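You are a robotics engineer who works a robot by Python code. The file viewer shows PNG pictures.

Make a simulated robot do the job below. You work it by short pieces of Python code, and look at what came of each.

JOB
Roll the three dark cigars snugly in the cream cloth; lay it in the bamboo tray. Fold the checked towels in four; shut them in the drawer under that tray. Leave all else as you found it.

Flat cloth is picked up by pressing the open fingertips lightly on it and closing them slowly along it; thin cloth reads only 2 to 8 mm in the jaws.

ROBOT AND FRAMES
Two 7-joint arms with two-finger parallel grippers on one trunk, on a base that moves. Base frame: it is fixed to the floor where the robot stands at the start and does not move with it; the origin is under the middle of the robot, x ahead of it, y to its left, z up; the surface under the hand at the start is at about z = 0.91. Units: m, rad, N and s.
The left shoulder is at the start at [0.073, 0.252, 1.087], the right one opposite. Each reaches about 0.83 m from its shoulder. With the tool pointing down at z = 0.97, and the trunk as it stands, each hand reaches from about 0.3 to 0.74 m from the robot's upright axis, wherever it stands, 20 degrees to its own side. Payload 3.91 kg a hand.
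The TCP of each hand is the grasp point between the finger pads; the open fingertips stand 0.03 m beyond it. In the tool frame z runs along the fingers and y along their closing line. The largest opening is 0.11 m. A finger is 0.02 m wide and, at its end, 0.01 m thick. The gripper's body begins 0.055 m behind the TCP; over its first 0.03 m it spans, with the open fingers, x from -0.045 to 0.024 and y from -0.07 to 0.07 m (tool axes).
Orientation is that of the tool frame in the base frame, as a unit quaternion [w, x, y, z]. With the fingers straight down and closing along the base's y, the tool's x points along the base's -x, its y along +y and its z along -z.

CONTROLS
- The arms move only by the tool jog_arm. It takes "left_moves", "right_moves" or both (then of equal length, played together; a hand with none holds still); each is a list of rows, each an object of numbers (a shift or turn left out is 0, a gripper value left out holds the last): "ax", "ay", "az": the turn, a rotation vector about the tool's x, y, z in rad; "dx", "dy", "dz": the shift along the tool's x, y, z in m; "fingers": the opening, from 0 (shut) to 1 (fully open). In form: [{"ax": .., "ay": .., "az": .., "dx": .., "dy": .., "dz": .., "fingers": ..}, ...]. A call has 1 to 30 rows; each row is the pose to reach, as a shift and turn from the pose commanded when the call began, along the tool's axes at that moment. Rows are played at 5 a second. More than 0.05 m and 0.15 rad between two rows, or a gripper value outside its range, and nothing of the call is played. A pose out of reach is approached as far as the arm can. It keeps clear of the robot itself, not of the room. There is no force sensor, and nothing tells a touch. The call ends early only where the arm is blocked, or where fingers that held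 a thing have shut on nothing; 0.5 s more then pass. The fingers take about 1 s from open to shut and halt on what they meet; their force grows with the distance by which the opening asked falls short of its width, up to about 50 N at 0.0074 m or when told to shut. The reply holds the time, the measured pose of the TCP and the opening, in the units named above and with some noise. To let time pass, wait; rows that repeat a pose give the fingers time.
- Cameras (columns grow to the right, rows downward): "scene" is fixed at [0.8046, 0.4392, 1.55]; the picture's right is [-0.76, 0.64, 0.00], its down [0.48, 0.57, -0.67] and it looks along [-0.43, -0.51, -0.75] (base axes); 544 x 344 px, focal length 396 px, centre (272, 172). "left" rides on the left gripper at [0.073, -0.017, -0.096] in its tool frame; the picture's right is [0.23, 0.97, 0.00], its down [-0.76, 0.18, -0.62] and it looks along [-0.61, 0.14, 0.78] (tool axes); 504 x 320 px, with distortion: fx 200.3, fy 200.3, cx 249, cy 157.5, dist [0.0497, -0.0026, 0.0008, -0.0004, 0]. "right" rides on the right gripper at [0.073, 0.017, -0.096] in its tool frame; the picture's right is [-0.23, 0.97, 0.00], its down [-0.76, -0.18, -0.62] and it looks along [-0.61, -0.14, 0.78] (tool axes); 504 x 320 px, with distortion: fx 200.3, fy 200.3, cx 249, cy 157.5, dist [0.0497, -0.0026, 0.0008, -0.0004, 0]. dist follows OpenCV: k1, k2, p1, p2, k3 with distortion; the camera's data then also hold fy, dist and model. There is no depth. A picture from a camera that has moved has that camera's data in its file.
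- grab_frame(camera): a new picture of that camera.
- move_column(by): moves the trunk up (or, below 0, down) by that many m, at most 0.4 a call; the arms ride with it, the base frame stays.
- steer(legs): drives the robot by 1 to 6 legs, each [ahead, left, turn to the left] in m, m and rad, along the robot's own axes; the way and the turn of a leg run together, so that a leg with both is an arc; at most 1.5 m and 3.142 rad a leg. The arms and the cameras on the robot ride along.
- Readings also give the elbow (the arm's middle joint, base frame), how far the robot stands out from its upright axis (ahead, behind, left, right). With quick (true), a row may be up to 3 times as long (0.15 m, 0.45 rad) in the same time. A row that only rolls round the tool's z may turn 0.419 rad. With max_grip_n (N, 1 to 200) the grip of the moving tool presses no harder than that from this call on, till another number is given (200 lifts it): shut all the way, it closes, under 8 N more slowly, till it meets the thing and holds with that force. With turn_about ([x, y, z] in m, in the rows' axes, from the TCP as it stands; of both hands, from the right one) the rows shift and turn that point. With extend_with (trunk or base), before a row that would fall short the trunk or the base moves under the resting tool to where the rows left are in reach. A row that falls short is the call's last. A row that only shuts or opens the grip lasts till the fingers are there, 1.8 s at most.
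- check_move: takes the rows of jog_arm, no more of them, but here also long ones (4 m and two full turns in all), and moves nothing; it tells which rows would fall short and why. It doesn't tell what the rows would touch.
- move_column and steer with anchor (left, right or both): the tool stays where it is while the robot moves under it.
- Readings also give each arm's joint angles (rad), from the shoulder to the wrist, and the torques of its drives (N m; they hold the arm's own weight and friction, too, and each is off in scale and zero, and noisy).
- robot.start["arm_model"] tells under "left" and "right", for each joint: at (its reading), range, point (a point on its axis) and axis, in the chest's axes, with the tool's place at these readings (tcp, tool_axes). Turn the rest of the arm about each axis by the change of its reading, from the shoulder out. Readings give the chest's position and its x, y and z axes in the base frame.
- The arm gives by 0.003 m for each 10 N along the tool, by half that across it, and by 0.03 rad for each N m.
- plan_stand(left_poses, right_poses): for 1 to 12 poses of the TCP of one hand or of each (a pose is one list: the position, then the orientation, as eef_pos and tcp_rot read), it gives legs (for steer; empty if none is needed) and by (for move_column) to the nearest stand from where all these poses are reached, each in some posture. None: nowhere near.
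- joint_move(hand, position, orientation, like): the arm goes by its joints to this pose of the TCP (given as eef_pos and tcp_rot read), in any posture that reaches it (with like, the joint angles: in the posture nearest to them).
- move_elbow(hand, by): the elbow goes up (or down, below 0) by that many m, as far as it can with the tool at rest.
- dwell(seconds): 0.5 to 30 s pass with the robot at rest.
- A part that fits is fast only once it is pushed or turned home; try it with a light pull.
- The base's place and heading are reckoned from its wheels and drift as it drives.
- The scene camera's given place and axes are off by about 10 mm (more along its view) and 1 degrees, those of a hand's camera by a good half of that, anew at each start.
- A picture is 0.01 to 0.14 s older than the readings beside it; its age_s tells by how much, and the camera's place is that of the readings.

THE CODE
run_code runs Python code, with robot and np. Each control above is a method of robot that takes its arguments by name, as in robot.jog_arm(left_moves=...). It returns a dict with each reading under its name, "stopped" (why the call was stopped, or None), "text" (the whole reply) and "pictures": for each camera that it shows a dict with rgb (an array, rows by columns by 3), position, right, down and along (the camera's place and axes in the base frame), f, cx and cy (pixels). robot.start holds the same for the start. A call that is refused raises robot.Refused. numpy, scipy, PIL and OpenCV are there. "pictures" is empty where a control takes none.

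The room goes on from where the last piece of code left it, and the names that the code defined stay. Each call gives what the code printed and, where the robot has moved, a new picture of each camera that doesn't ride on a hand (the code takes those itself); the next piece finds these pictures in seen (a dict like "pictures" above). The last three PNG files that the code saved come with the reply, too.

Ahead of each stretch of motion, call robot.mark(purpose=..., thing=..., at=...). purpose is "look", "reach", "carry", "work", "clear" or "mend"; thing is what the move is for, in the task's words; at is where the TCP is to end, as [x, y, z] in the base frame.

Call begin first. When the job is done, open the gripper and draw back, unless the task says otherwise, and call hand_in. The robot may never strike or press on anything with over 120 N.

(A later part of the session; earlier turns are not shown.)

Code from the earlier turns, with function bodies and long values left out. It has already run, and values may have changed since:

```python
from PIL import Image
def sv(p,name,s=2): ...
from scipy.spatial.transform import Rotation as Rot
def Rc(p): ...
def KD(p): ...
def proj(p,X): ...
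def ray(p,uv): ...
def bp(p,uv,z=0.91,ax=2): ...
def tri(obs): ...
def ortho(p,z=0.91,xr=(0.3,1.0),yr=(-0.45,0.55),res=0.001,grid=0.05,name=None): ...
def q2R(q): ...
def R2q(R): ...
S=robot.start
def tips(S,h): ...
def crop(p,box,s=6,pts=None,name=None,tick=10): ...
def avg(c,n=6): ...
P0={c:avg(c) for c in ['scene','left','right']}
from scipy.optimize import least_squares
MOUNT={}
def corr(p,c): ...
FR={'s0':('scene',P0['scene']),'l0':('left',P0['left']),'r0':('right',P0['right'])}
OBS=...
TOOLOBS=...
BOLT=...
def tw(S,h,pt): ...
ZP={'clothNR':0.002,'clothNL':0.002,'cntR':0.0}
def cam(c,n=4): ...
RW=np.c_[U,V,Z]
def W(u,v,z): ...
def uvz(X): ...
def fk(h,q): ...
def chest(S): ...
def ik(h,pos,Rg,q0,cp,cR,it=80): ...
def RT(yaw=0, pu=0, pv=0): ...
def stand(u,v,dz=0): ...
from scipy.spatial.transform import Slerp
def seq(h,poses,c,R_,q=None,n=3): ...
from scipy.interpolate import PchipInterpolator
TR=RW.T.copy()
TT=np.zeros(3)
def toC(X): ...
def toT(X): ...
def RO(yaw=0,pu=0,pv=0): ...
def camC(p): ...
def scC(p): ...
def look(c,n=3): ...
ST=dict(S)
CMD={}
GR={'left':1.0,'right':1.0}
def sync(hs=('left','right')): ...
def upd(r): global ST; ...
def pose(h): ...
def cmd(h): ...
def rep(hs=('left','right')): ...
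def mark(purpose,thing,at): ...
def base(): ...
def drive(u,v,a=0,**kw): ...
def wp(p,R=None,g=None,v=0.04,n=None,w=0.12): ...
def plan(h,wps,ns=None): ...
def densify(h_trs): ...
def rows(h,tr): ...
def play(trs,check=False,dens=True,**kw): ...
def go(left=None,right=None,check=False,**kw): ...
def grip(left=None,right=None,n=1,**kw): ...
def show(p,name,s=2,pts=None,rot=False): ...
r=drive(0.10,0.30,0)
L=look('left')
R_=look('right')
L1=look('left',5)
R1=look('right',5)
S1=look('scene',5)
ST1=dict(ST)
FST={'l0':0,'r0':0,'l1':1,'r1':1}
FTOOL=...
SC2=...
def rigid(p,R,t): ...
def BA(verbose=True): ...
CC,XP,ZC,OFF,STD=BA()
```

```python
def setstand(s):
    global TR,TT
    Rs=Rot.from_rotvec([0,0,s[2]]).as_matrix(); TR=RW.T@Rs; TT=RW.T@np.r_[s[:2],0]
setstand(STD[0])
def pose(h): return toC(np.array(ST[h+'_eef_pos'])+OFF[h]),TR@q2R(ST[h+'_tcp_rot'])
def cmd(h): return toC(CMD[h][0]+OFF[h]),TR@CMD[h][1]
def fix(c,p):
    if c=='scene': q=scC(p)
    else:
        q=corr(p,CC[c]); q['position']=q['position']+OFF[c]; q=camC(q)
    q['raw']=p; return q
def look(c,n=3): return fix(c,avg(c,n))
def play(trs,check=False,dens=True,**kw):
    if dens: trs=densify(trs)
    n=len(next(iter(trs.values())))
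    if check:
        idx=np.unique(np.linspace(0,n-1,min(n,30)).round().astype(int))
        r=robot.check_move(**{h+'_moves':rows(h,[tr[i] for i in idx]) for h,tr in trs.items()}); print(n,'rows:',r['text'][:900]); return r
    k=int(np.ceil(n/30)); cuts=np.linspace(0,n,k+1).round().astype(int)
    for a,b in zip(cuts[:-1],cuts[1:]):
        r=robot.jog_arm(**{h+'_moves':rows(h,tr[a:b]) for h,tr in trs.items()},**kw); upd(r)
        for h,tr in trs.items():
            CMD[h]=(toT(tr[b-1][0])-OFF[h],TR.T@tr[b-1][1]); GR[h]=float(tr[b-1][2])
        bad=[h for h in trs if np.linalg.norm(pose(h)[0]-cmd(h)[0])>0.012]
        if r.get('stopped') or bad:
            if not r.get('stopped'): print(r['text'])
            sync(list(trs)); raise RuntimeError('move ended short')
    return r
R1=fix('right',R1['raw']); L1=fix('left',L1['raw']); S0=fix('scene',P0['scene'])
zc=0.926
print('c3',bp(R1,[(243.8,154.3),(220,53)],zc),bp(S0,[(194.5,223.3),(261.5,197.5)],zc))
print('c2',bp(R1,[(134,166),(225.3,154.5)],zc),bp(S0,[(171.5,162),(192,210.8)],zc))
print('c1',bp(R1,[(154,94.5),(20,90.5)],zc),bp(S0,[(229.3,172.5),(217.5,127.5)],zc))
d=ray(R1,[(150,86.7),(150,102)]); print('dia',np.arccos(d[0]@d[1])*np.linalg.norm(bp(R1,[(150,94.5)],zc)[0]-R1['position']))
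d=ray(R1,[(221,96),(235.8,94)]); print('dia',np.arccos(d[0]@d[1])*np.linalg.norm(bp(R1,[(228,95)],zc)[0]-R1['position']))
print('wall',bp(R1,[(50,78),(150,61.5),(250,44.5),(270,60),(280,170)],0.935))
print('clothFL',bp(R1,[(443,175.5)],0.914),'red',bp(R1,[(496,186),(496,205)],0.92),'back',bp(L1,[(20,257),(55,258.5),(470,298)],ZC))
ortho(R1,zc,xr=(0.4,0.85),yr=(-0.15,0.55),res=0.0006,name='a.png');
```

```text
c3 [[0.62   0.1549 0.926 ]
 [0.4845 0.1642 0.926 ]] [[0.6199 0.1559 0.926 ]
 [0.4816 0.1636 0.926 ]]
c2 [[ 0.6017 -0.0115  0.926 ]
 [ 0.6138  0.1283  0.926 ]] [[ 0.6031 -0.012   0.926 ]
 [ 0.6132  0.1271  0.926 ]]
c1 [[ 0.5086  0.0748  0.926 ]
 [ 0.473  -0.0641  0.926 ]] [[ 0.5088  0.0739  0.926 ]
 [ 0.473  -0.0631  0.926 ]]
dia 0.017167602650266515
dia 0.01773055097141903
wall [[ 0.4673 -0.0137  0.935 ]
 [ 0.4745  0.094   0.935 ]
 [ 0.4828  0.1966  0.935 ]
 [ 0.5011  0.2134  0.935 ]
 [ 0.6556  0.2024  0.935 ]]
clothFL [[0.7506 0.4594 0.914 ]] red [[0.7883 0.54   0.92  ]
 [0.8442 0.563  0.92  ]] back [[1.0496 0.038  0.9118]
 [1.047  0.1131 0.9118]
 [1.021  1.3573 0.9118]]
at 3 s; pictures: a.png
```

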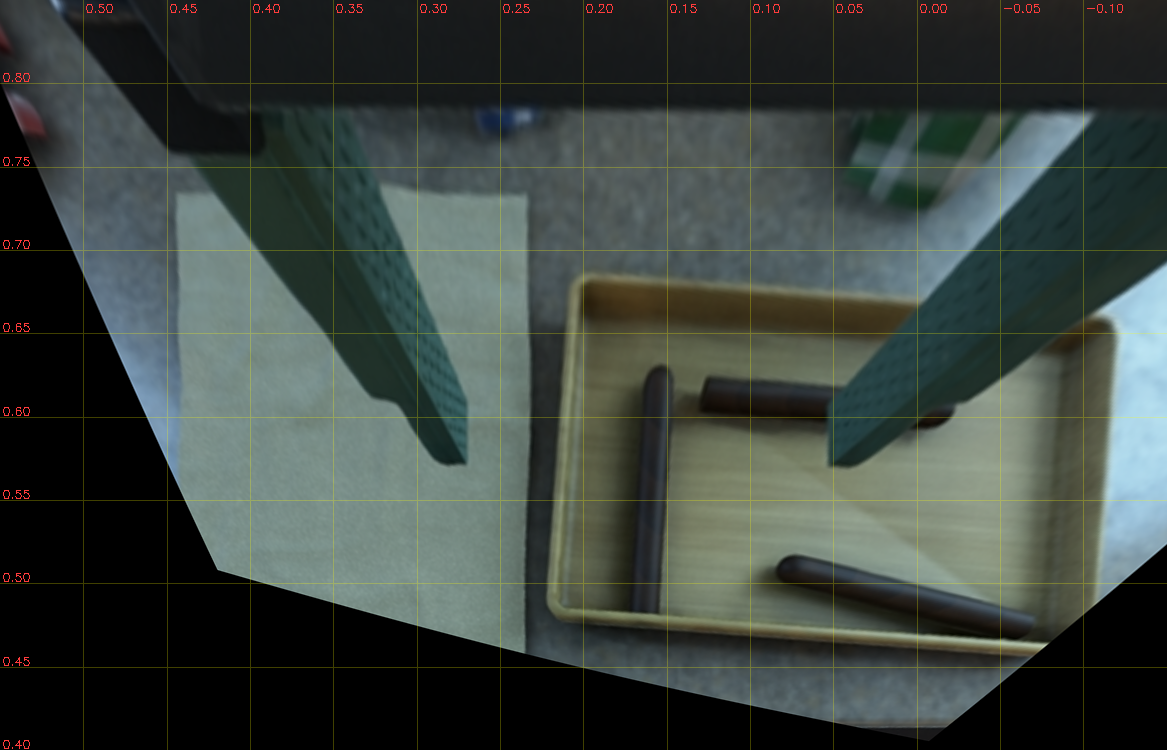

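```python
mark('reach','dark cigar',[0.555,0.1595,0.951])
Rr=RO(-3.6)
wl=[wp([0.48,0.55,1.04],RO(-60,0,14),0.06,n=7),wp([0.485,0.56,1.01],RO(-90,0,25),0.04,n=4)]
wr=[wp([0.553,0.161,1.0],Rr,0.045,n=7),wp([0.555,0.1595,0.968],Rr,0.042,n=4)]
go(left=wl,right=wr); rep()
Rp=look('right'); Lp=look('left')
show(Rp,'a.png',2,[[0.4816,0.164,0.926],[0.555,0.1595,0.926],[0.62,0.1552,0.926]]); show(Lp,'b.png',2,[uvz(XP[n]) for n in XP])
```

```text
left at [0.4857 0.5607 1.01  ] err [ 0.7  0.7 -0. ] rot [-0.2  0.2  0.1] gap 0.04 q [ 2.25  1.34 -1.41  2.23  2.05 -1.44 -0.64] tau [9.96, -2.67, 6.96, -1.23, 0.18, 0.31, 0.06]
right at [0.555  0.16   0.9673] err [ 0.   0.5 -0.7] rot [-0.1 -0.1  0.1] gap 0.042 q [ 2.35  0.64 -1.64  1.97 -1.36  1.57 -1.76] tau [15.82, -0.62, 7.15, -1.36, 0.0, 0.13, 0.04]
clock 7.3
at 7 s; pictures: scene, a.png, b.png
```

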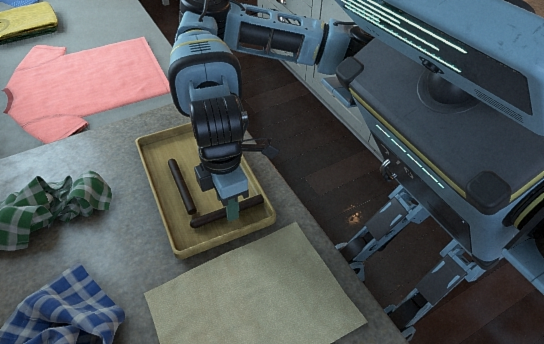

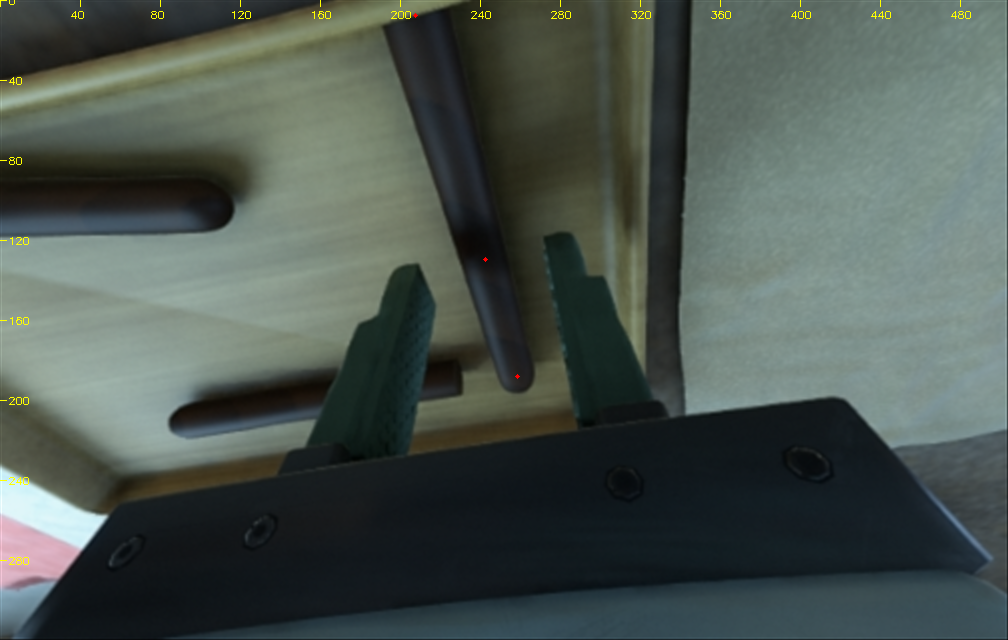

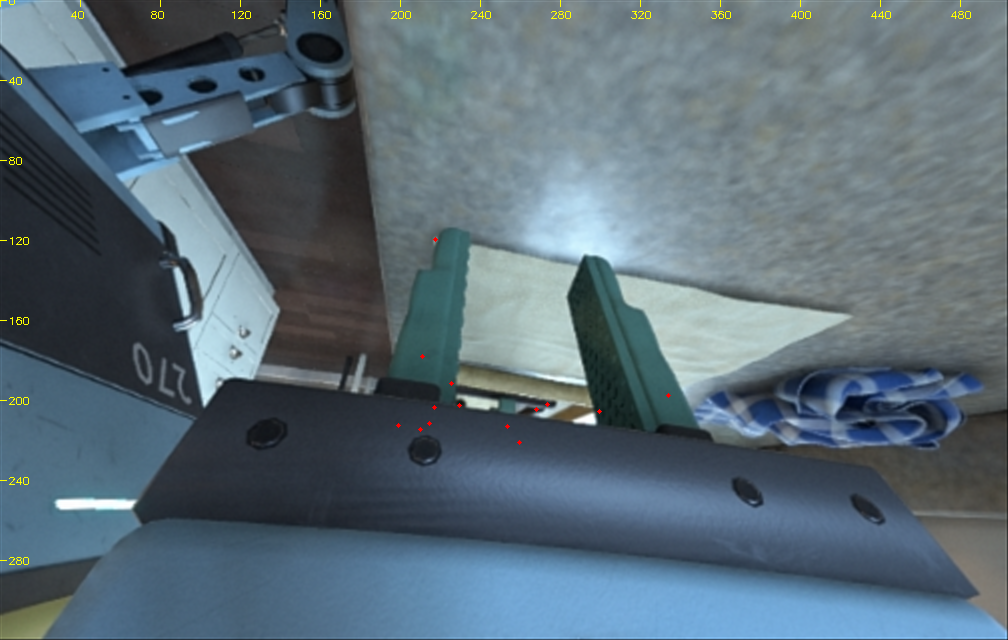

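```python
go(right=[wp([0.555,0.1592,0.951],Rr,0.034,n=2)])
grip(right=0.0,max_grip_n=8); rep(['right'])
assert 0.012<ST['right_finger_gap']<0.022
VC=0.3465
mark('carry','dark cigar',[0.530,VC,0.949])
go(right=[wp([0.558,0.163,0.985],Rr,n=3),wp([0.533,0.325,0.985],RO(-82),n=10),wp([0.530,VC,0.962],RO(-90),n=2),wp([0.530,VC,0.9495],n=2)]); rep(['right'])
Rp=look('right'); Lp=look('left')
pp=[[0.53,VC+d,0.923] for d in(-0.074,0,0.074)]
show(Rp,'a.png',2,pp); crop(Lp,(180,90,440,230),5,proj(Lp,pp),'b.png');
```

```text
right at [0.5553 0.1598 0.9509] err [ 0.3  0.6 -0.1] rot [-0.1 -0.1  0. ] gap 0.0174 q [ 2.32  0.64 -1.65  1.98 -1.4   1.55 -1.75] tau [15.58, -0.01, 7.61, -0.98, 0.0, 0.24, 0.07]
clock 9.6
right at [0.5302 0.3472 0.9488] err [ 0.2  0.7 -0.7] rot [-0.1  0.1  0. ] gap 0.0174 q [ 2.41  0.09 -1.74  1.7  -1.28  1.41 -0.02] tau [17.18, 2.58, 7.06, -1.52, -0.02, 0.17, 0.08]
clock 13.4
at 13 s; pictures: scene, a.png, b.png
```

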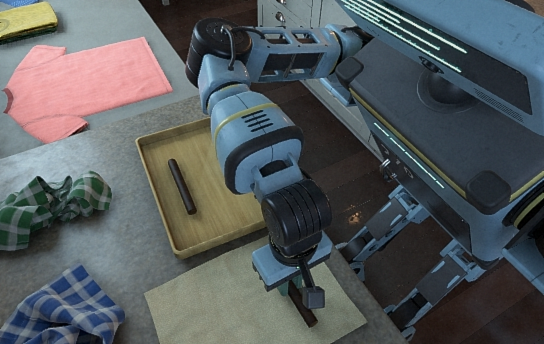

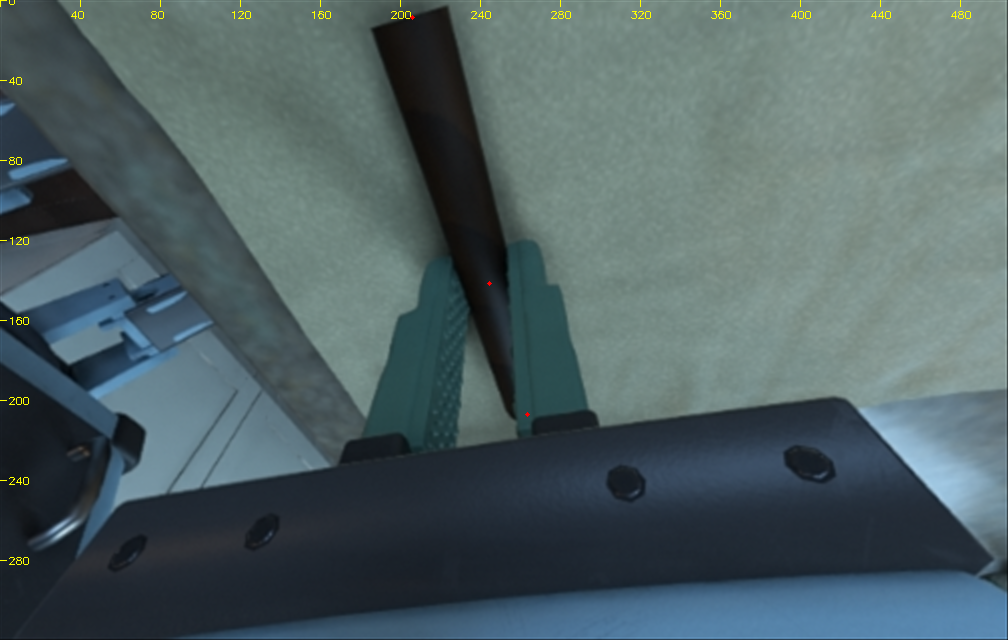

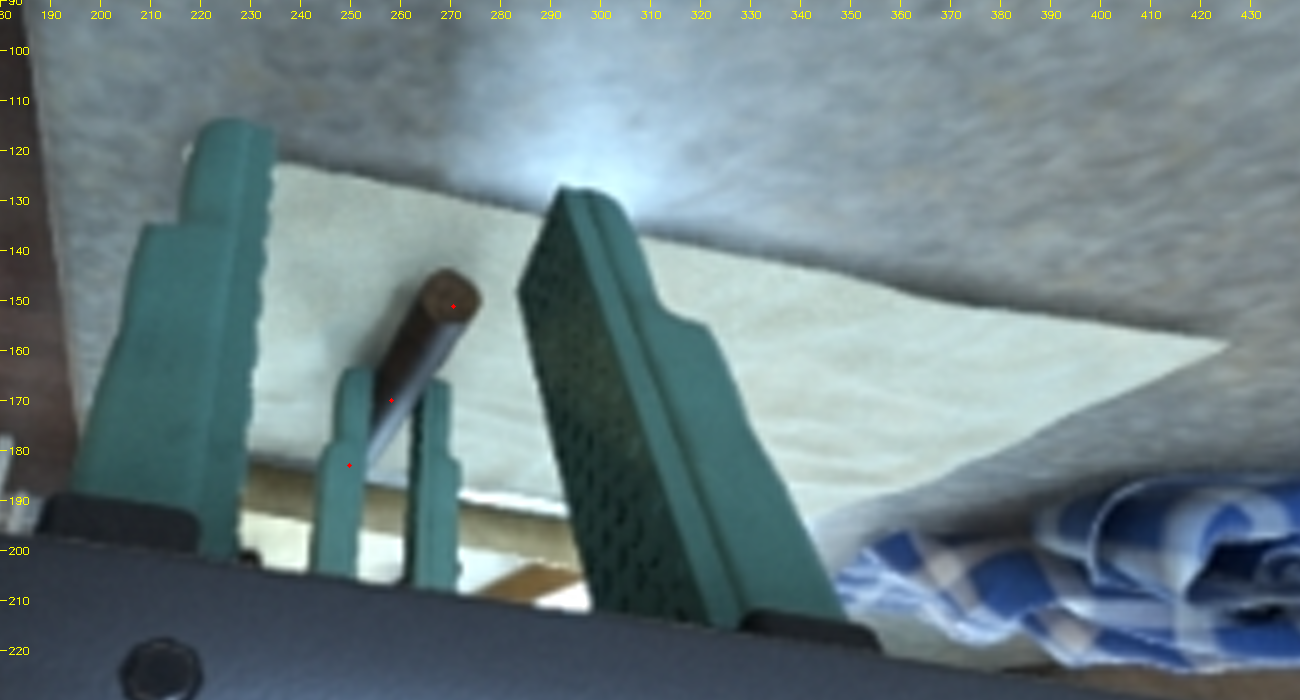

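```python
grip(right=0.028)
mark('reach','dark cigar',[0.6075,0.054,0.951])
R2_=RO(-94.6)
go(right=[wp([0.532,VC-0.01,0.985],None,0.032,n=2),wp([0.602,0.07,0.988],R2_,0.04,v=0.042),wp([0.6075,0.054,0.966],n=2),wp([0.6075,0.054,0.951],None,0.036,n=2)]); rep(['right'])
Rp=look('right'); Lp=look('left')
show(Rp,'a.png',2,[[0.602,-0.0115,0.926],[0.6075,0.054,0.926],[0.6135,0.128,0.926]]); crop(Lp,(180,90,440,230),5,proj(Lp,pp),'b.png');
```

```text
right at [0.6075 0.0546 0.9509] err [ 0.   0.6 -0.1] rot [-0.1  0.1 -0.1] gap 0.0365 q [ 2.42  0.83 -1.82  1.84 -1.37  1.51 -0.52] tau [16.12, -1.35, 7.17, -1.71, 0.02, 0.29, 0.06]
clock 17.6
at 18 s; pictures: scene, a.png, b.png
```

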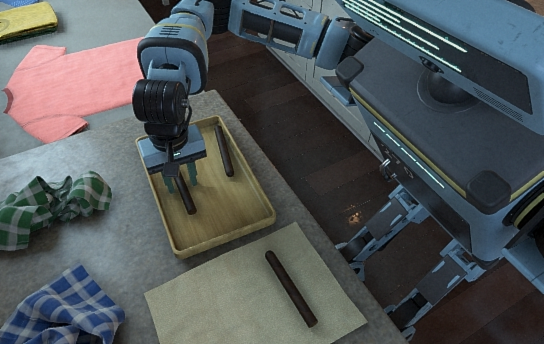

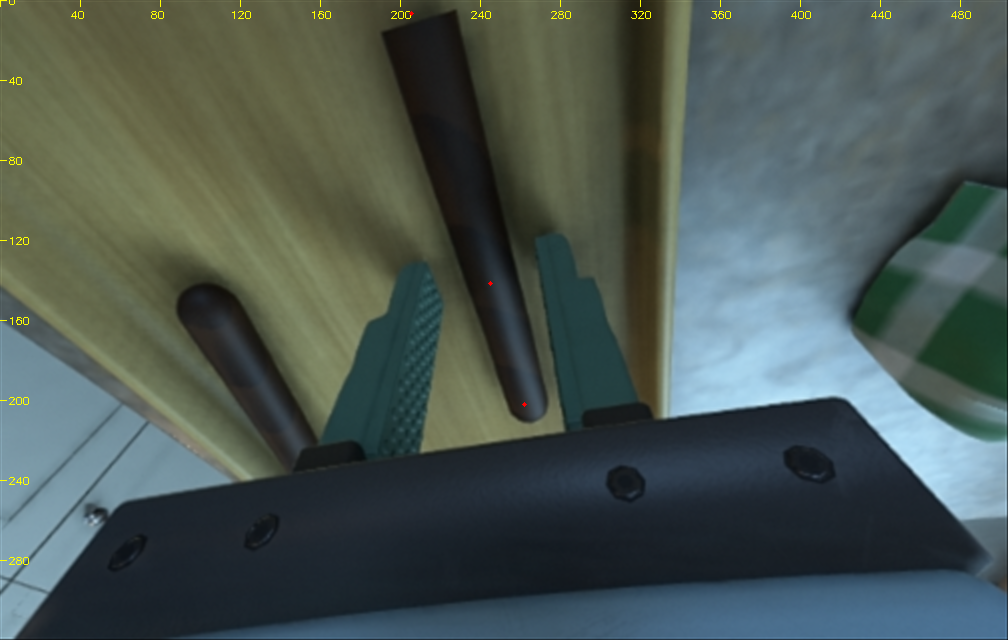

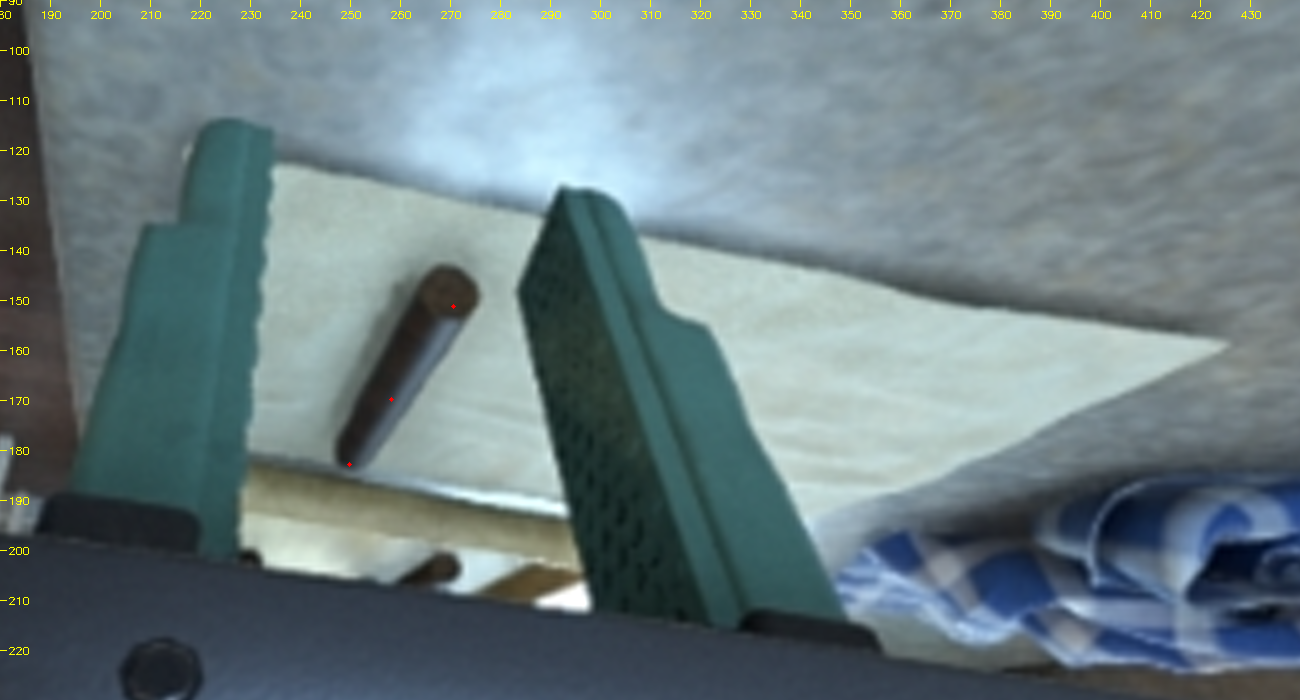

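```python
grip(right=0.0); rep(['right'])
assert 0.012<ST['right_finger_gap']<0.022
mark('carry','dark cigar',[0.5605,VC,0.948])
go(right=[wp([0.605,0.064,0.987],n=3),wp([0.563,0.33,0.987],RO(-90),v=0.04),wp([0.5605,VC,0.962],n=2),wp([0.5605,VC,0.948],n=2)])
grip(right=0.0225); rep(['right'])
mark('work','dark cigars',[0.545,VC,0.948])
go(right=[wp([0.5605,VC,0.968],n=2),wp([0.5455,VC,0.968],None,0.062,n=3)])
Rp=look('right'); Lp=look('left')
pp=[[u,VC+d,0.922] for d in(-0.074,0,0.074) for u in(0.53,0.5605)]
show(Rp,'a.png',2,pp); crop(Lp,(180,90,440,230),5,proj(Lp,pp),'b.png');
```

```text
right at [0.6075 0.0546 0.9509] err [ 0.   0.6 -0.1] rot [-0.1  0.1 -0.1] gap 0.0174 q [ 2.42  0.83 -1.81  1.84 -1.37  1.51 -0.52] tau [16.33, -1.36, 7.4, -1.67, -0.01, 0.15, 0.04]
clock 19.4
right at [0.5608 0.3469 0.9474] err [ 0.3  0.4 -0.6] rot [0. 0. 0.] gap 0.0223 q [ 2.4   0.08 -1.75  1.58 -1.27  1.41 -0.12] tau [17.96, 1.86, 7.18, -2.17, 0.04, 0.16, 0.02]
clock 23.6
at 25 s; pictures: scene, a.png, b.png
```

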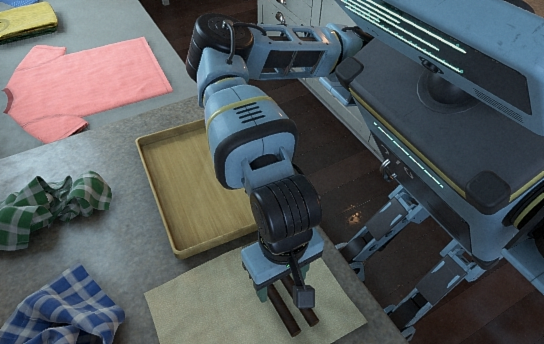

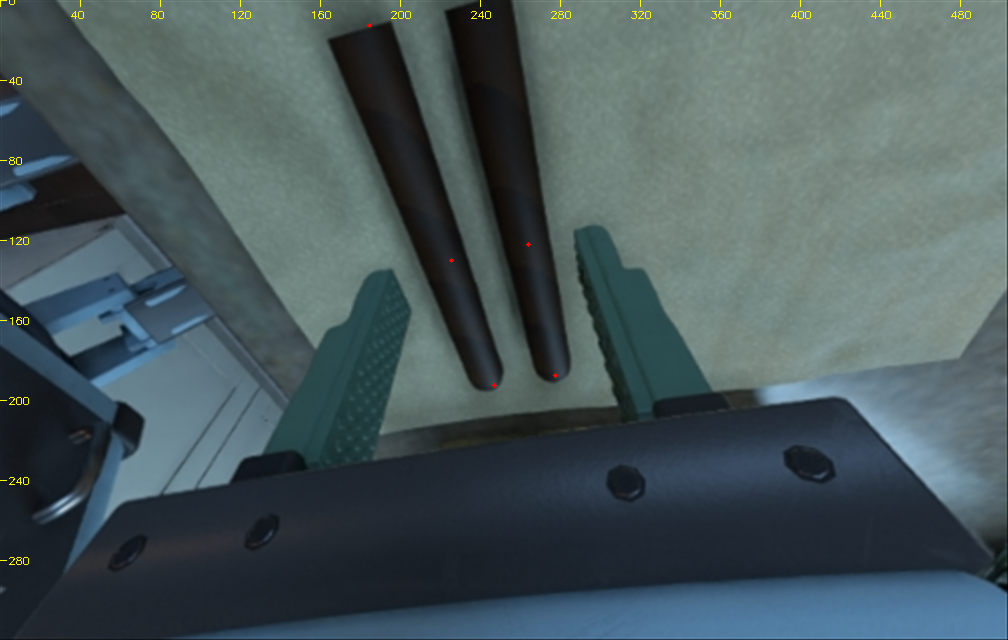

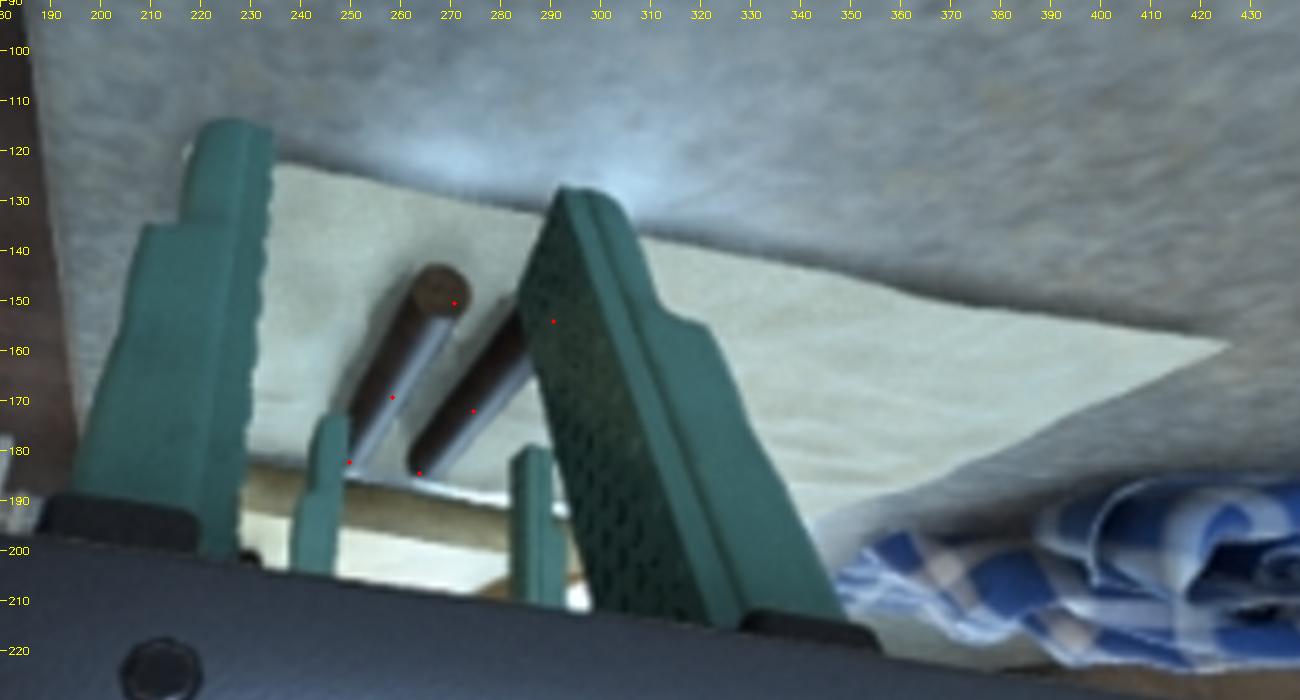

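```python
go(right=[wp([0.5445,VC,0.948],n=2),wp([0.5445,VC,0.948],None,0.0345,n=5)]); rep(['right'])
grip(right=0.044)
mark('reach','dark cigar',[0.5025,0.0487,0.952])
R3=RO(-104.5)
go(right=[wp([0.543,VC-0.01,0.985],n=2),wp([0.506,0.065,0.988],R3,0.028,v=0.042),wp([0.503,0.0487,0.969],None,0.027,n=3)]); rep(['right'])
Rp=look('right'); Lp=look('left'); Sp=look('scene')
show(Rp,'a.png',2,[[0.5086,0.0748,0.926],[0.502,0.0487,0.926],[0.473,-0.0635,0.926]])
pp=[[u,VC+d,0.922] for d in(-0.074,0,0.074) for u in(0.5358,0.5532)]
crop(Lp,(180,90,440,230),5,proj(Lp,pp),'b.png'); ortho(Sp,0.922,xr=(0.42,0.65),yr=(0.2,0.5),res=0.0004,grid=0.02,name='c.png');
```

```text
right at [0.5447 0.3474 0.9473] err [ 0.2  0.9 -0.7] rot [0. 0. 0.] gap 0.0357 q [ 2.41  0.09 -1.74  1.65 -1.28  1.41 -0.07] tau [16.97, 2.94, 7.19, -2.21, 0.02, 0.18, 0.03]
clock 28.0
right at [0.5033 0.0491 0.9692] err [0.3 0.4 0.2] rot [-0.2 -0.2  0.1] gap 0.0264 q [ 2.54  1.02 -1.81  2.23 -1.32  1.54 -0.14] tau [11.92, -2.9, 6.72, -1.79, -0.04, 0.17, 0.05]
clock 32.1
at 32 s; pictures: scene, a.png, b.png, c.png
```

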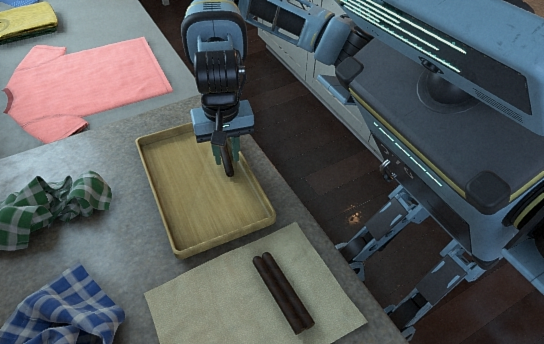

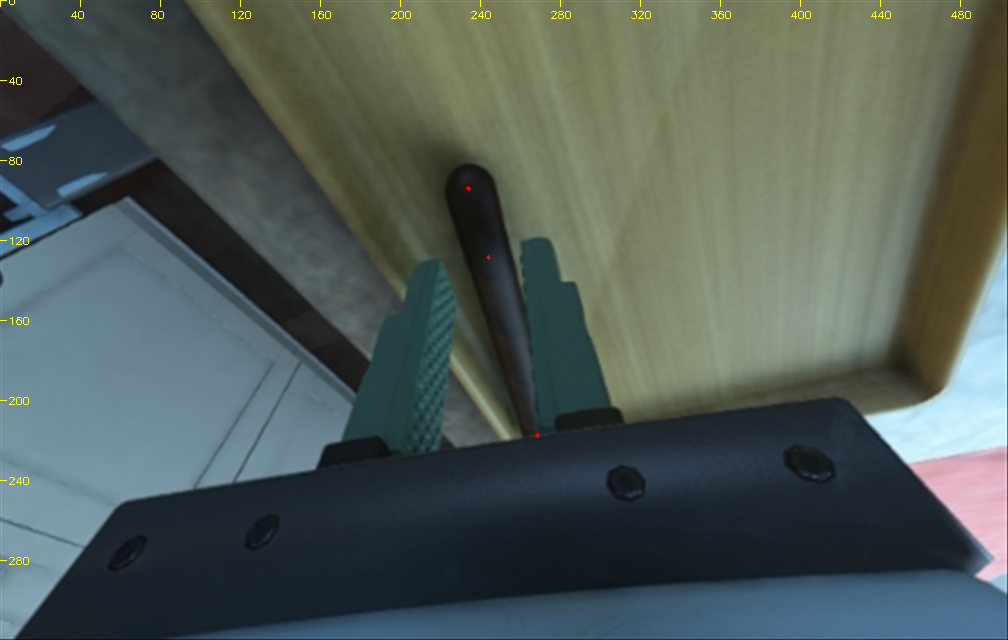

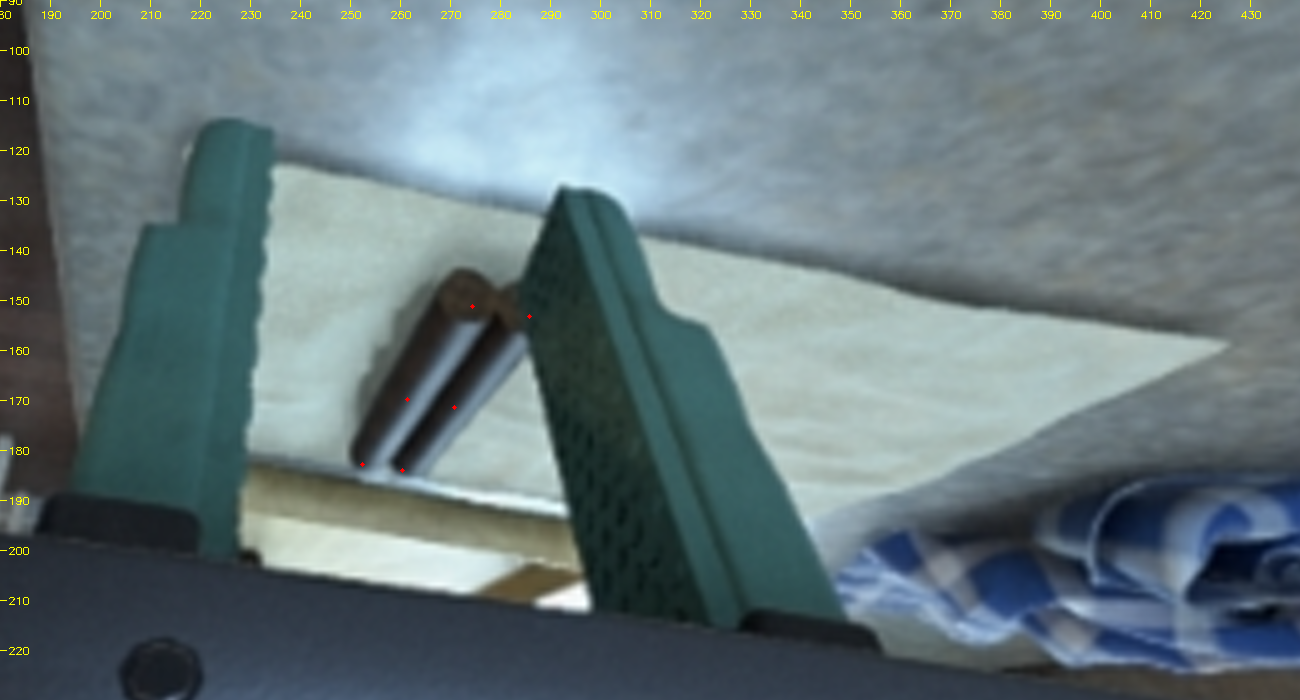

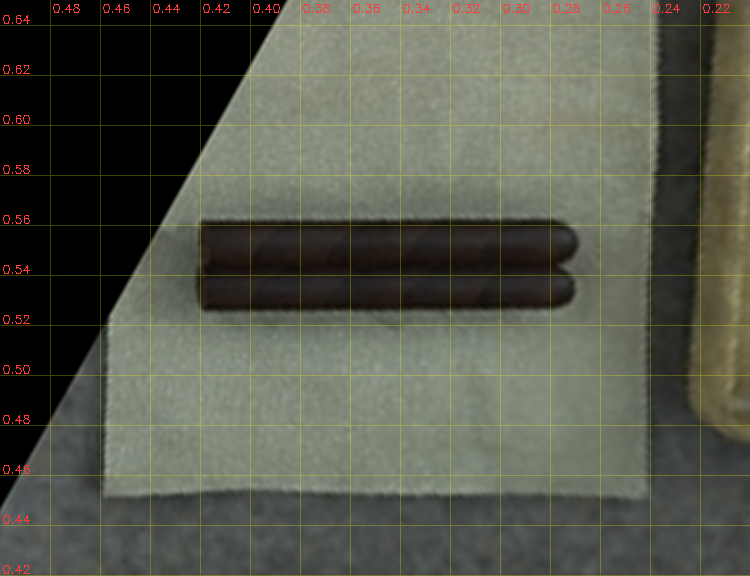

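```python
go(right=[wp([0.5025,0.0487,0.952],n=3)])
grip(right=0.0); rep(['right'])
assert 0.012<ST['right_finger_gap']<0.022
mark('carry','dark cigar',[0.5445,VC+0.039,0.964])
go(right=[wp([0.508,0.052,0.99],n=3),wp([0.542,0.37,1.0],RO(-90),v=0.04),wp([0.5443,VC+0.039,0.978],n=2),wp([0.5443,VC+0.039,0.9655],n=3)]); rep(['right'])
Rp=look('right'); Lp=look('left')
pp=[[u,VC+d,z] for d in(-0.074,0,0.074) for u,z in((0.5358,.922),(0.5532,.922),(0.5445,.937))]
show(Rp,'a.png',2,pp); crop(Lp,(220,120,340,210),9,proj(Lp,pp),'b.png');
```

```text
right at [0.5028 0.0497 0.9522] err [0.3 1.  0.2] rot [-0.2 -0.2  0.1] gap 0.0177 q [ 2.5   1.02 -1.82  2.24 -1.36  1.52 -0.13] tau [11.92, -2.28, 6.88, -1.64, 0.0, 0.17, 0.02]
clock 34.1
right at [0.5445 0.3858 0.9651] err [ 0.2  0.3 -0.4] rot [ 0.  -0.2 -0.1] gap 0.0177 q [ 2.44 -0.03 -1.73  1.52 -1.23  1.43 -0.08] tau [17.07, 3.44, 6.93, -2.12, -0.02, 0.2, 0.06]
clock 38.2
at 38 s; pictures: scene, a.png, b.png
```

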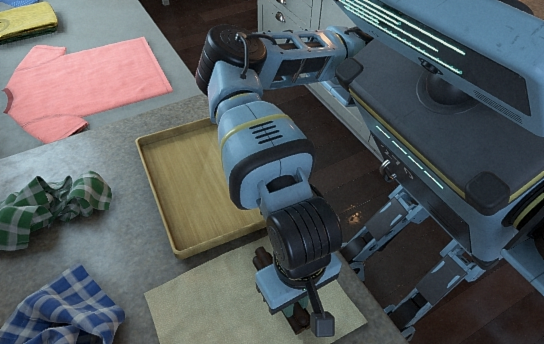

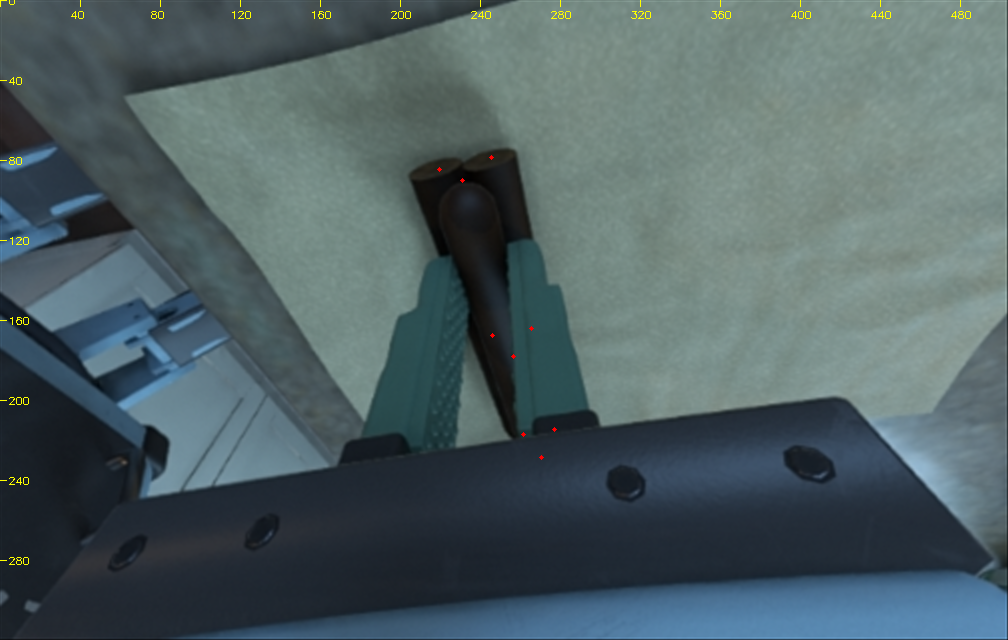

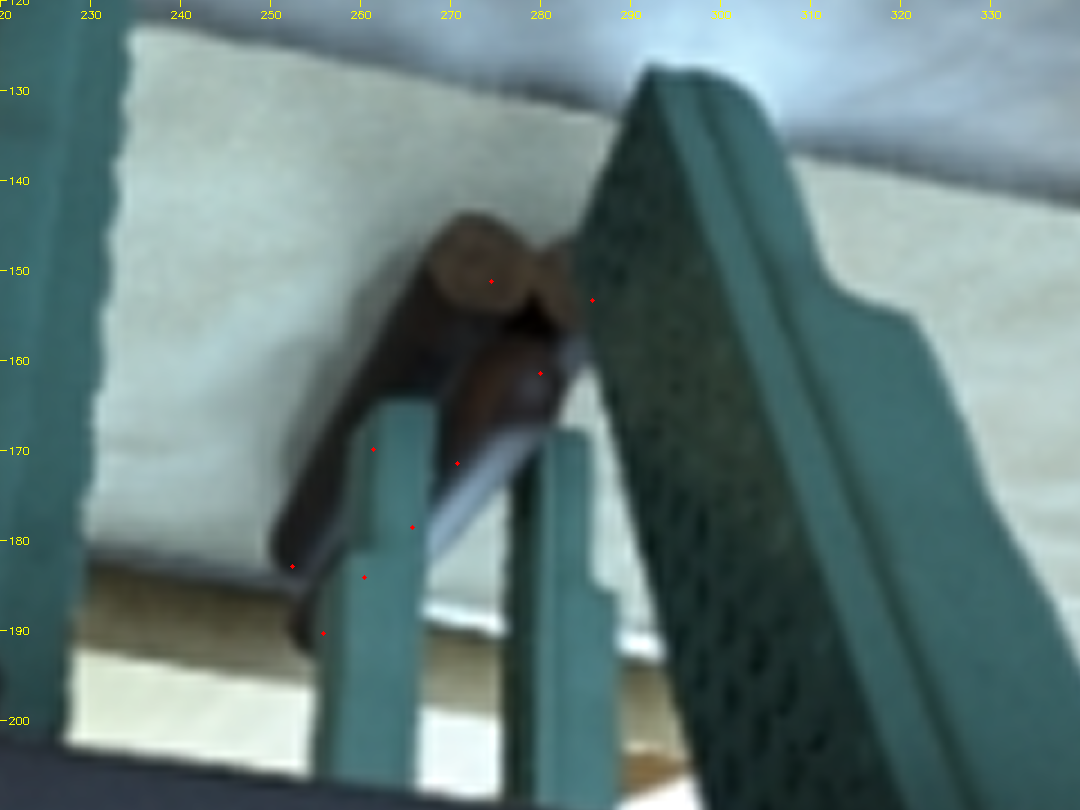

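```python
go(right=[wp([0.5443,VC+0.039,0.9635],n=1)])
grip(right=0.024)
mark('reach','cream cloth',[0.472,0.262,0.94])
go(right=[wp([0.543,VC+0.035,0.99],None,0.03,n=3),wp([0.478,0.268,0.975],None,0.036,n=5),wp([0.472,0.261,0.950],None,0.036,n=3)],
   left=[wp([0.484,0.55,1.008],RO(-90,0,23),0.036,n=3),wp([0.475,0.45,0.98],RO(-90,0,4),0.036,n=5),wp([0.472,0.434,0.950],RO(-90),0.036,n=3)]); rep()
Rp=look('right'); Lp=look('left')
pp=[[u,VC+d,z] for d in(-0.074,0,0.074) for u,z in((0.5358,.922),(0.5532,.922),(0.5445,.937))]+[uvz(XP['clothNL']),uvz(XP['clothNR'])]
show(Rp,'a.png',2,pp); show(Lp,'b.png',2,pp);
```

```text
left at [0.4724 0.4348 0.9501] err [0.4 0.8 0.1] rot [-0.1  0.1 -0.2] gap 0.0371 q [ 2.3   0.72 -1.59  2.29  1.74 -1.55 -0.  ] tau [13.62, -1.35, 6.8, -1.16, -0.11, 0.14, -0.04]
right at [0.4722 0.2615 0.9494] err [ 0.2  0.5 -0.6] rot [0.1 0.1 0. ] gap 0.0345 q [ 2.48  0.35 -1.76  2.1  -1.29  1.35  0.11] tau [15.44, 0.93, 6.69, -2.73, 0.08, 0.22, 0.12]
clock 42.0
at 42 s; pictures: scene, a.png, b.png
```

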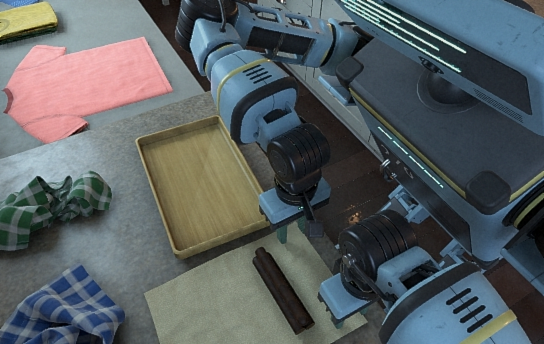

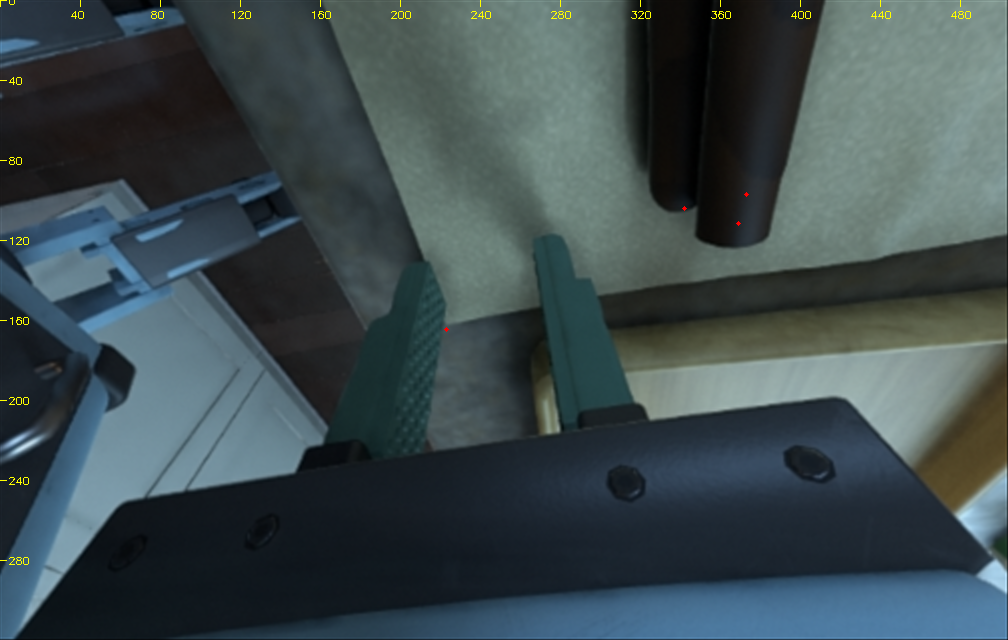

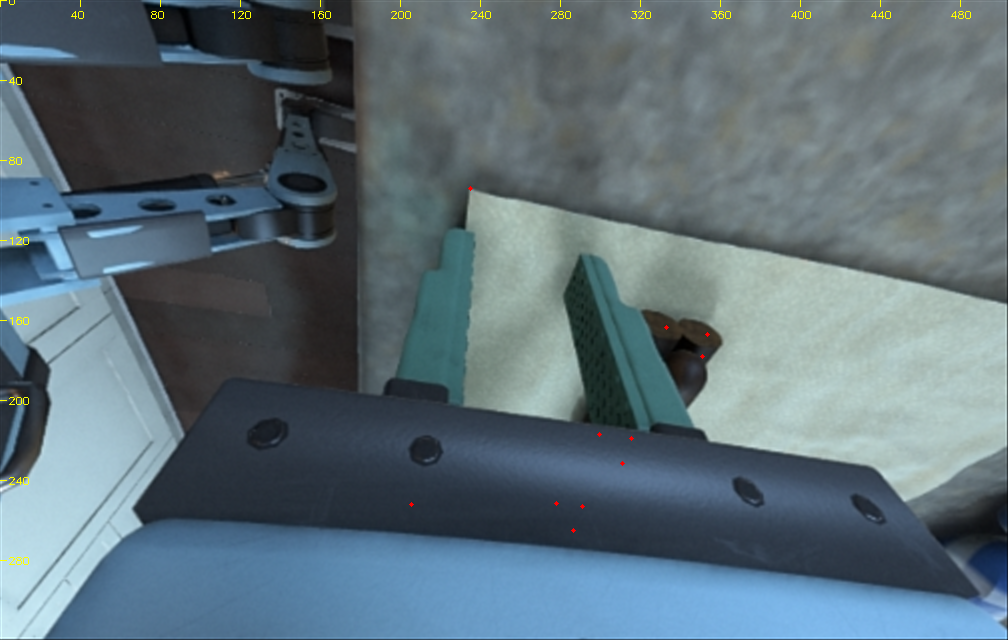

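```python
go(right=[wp([0.472,0.261,0.9395],n=3)],left=[wp([0.472,0.434,0.9395],n=3)]); rep()
Rp=look('right'); Lp=look('left')
crop(Rp,(160,60,400,200),5,None,'a.png'); crop(Lp,(180,70,400,210),5,None,'b.png');
```

```text
left at [0.4719 0.4347 0.9423] err [-0.1  0.7  2.8] rot [-0.2 -0.  -0.1] gap 0.036 q [ 2.28  0.73 -1.6   2.3   1.72 -1.54 -0.  ] tau [11.39, -2.28, 4.91, -0.41, -0.01, 0.22, 0.04]
right at [0.4721 0.2614 0.9418] err [0.1 0.4 2.3] rot [ 0.  -0.2  0. ] gap 0.0345 q [ 2.46  0.35 -1.77  2.1  -1.31  1.34  0.12] tau [13.69, -0.16, 5.65, -1.64, 0.09, 0.2, -0.02]
clock 43.3
at 43 s; pictures: scene, a.png, b.png
```

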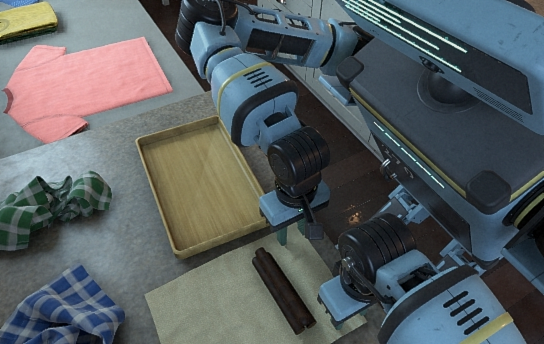

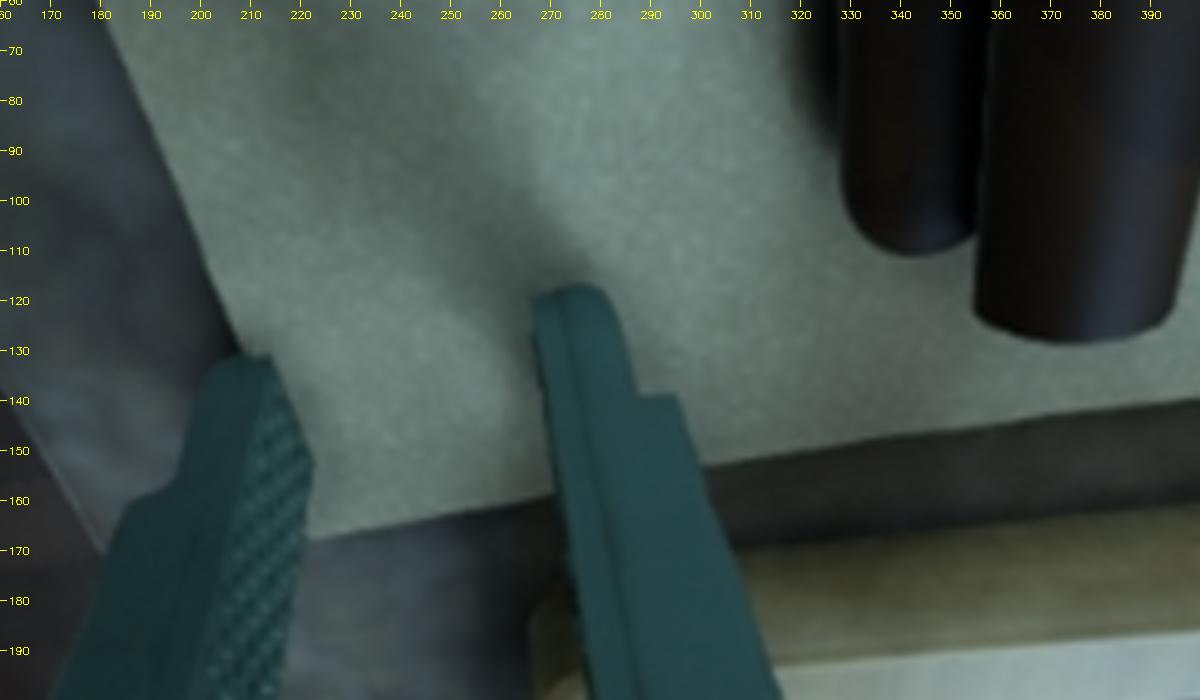

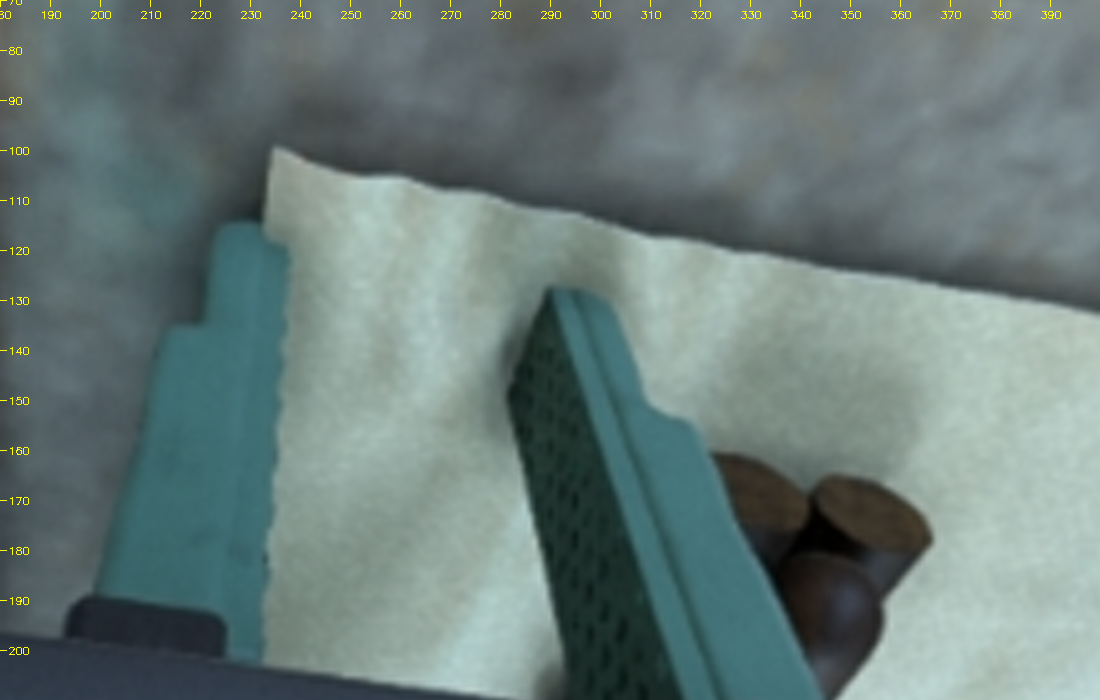

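```python
mark('work','cream cloth',[0.488,0.261,0.941])
tr={}
for h,v in(('right',0.261),('left',0.434)):
    tr[h]=[(np.array([0.472+0.016*s,v,0.9408]),RO(-90),0.036/0.11*(1-s)) for s in np.linspace(0,1,11)[1:]]
    tr[h].append(tr[h][-1])
play(tr,max_grip_n=25); rep()
Rp=look('right'); Lp=look('left')
crop(Rp,(160,0,420,200),5,None,'a.png'); crop(Lp,(180,70,400,210),5,None,'b.png');
```

```text
left at [0.4878 0.4343 0.9422] err [-0.2  0.3  1.4] rot [-0.2  0.1  0. ] gap 0.0023 q [ 2.27  0.72 -1.6   2.24  1.72 -1.55 -0.05] tau [12.95, -0.89, 5.64, -1.09, -0.35, -0.05, -0.01]
right at [0.4875 0.2616 0.9421] err [-0.5  0.6  1.3] rot [-0.   0.2  0. ] gap 0.0058 q [ 2.45  0.35 -1.77  2.05 -1.31  1.36  0.06] tau [14.17, 1.36, 5.78, -2.57, -0.16, 0.4, 0.03]
clock 46.1
at 46 s; pictures: scene, a.png, b.png
```

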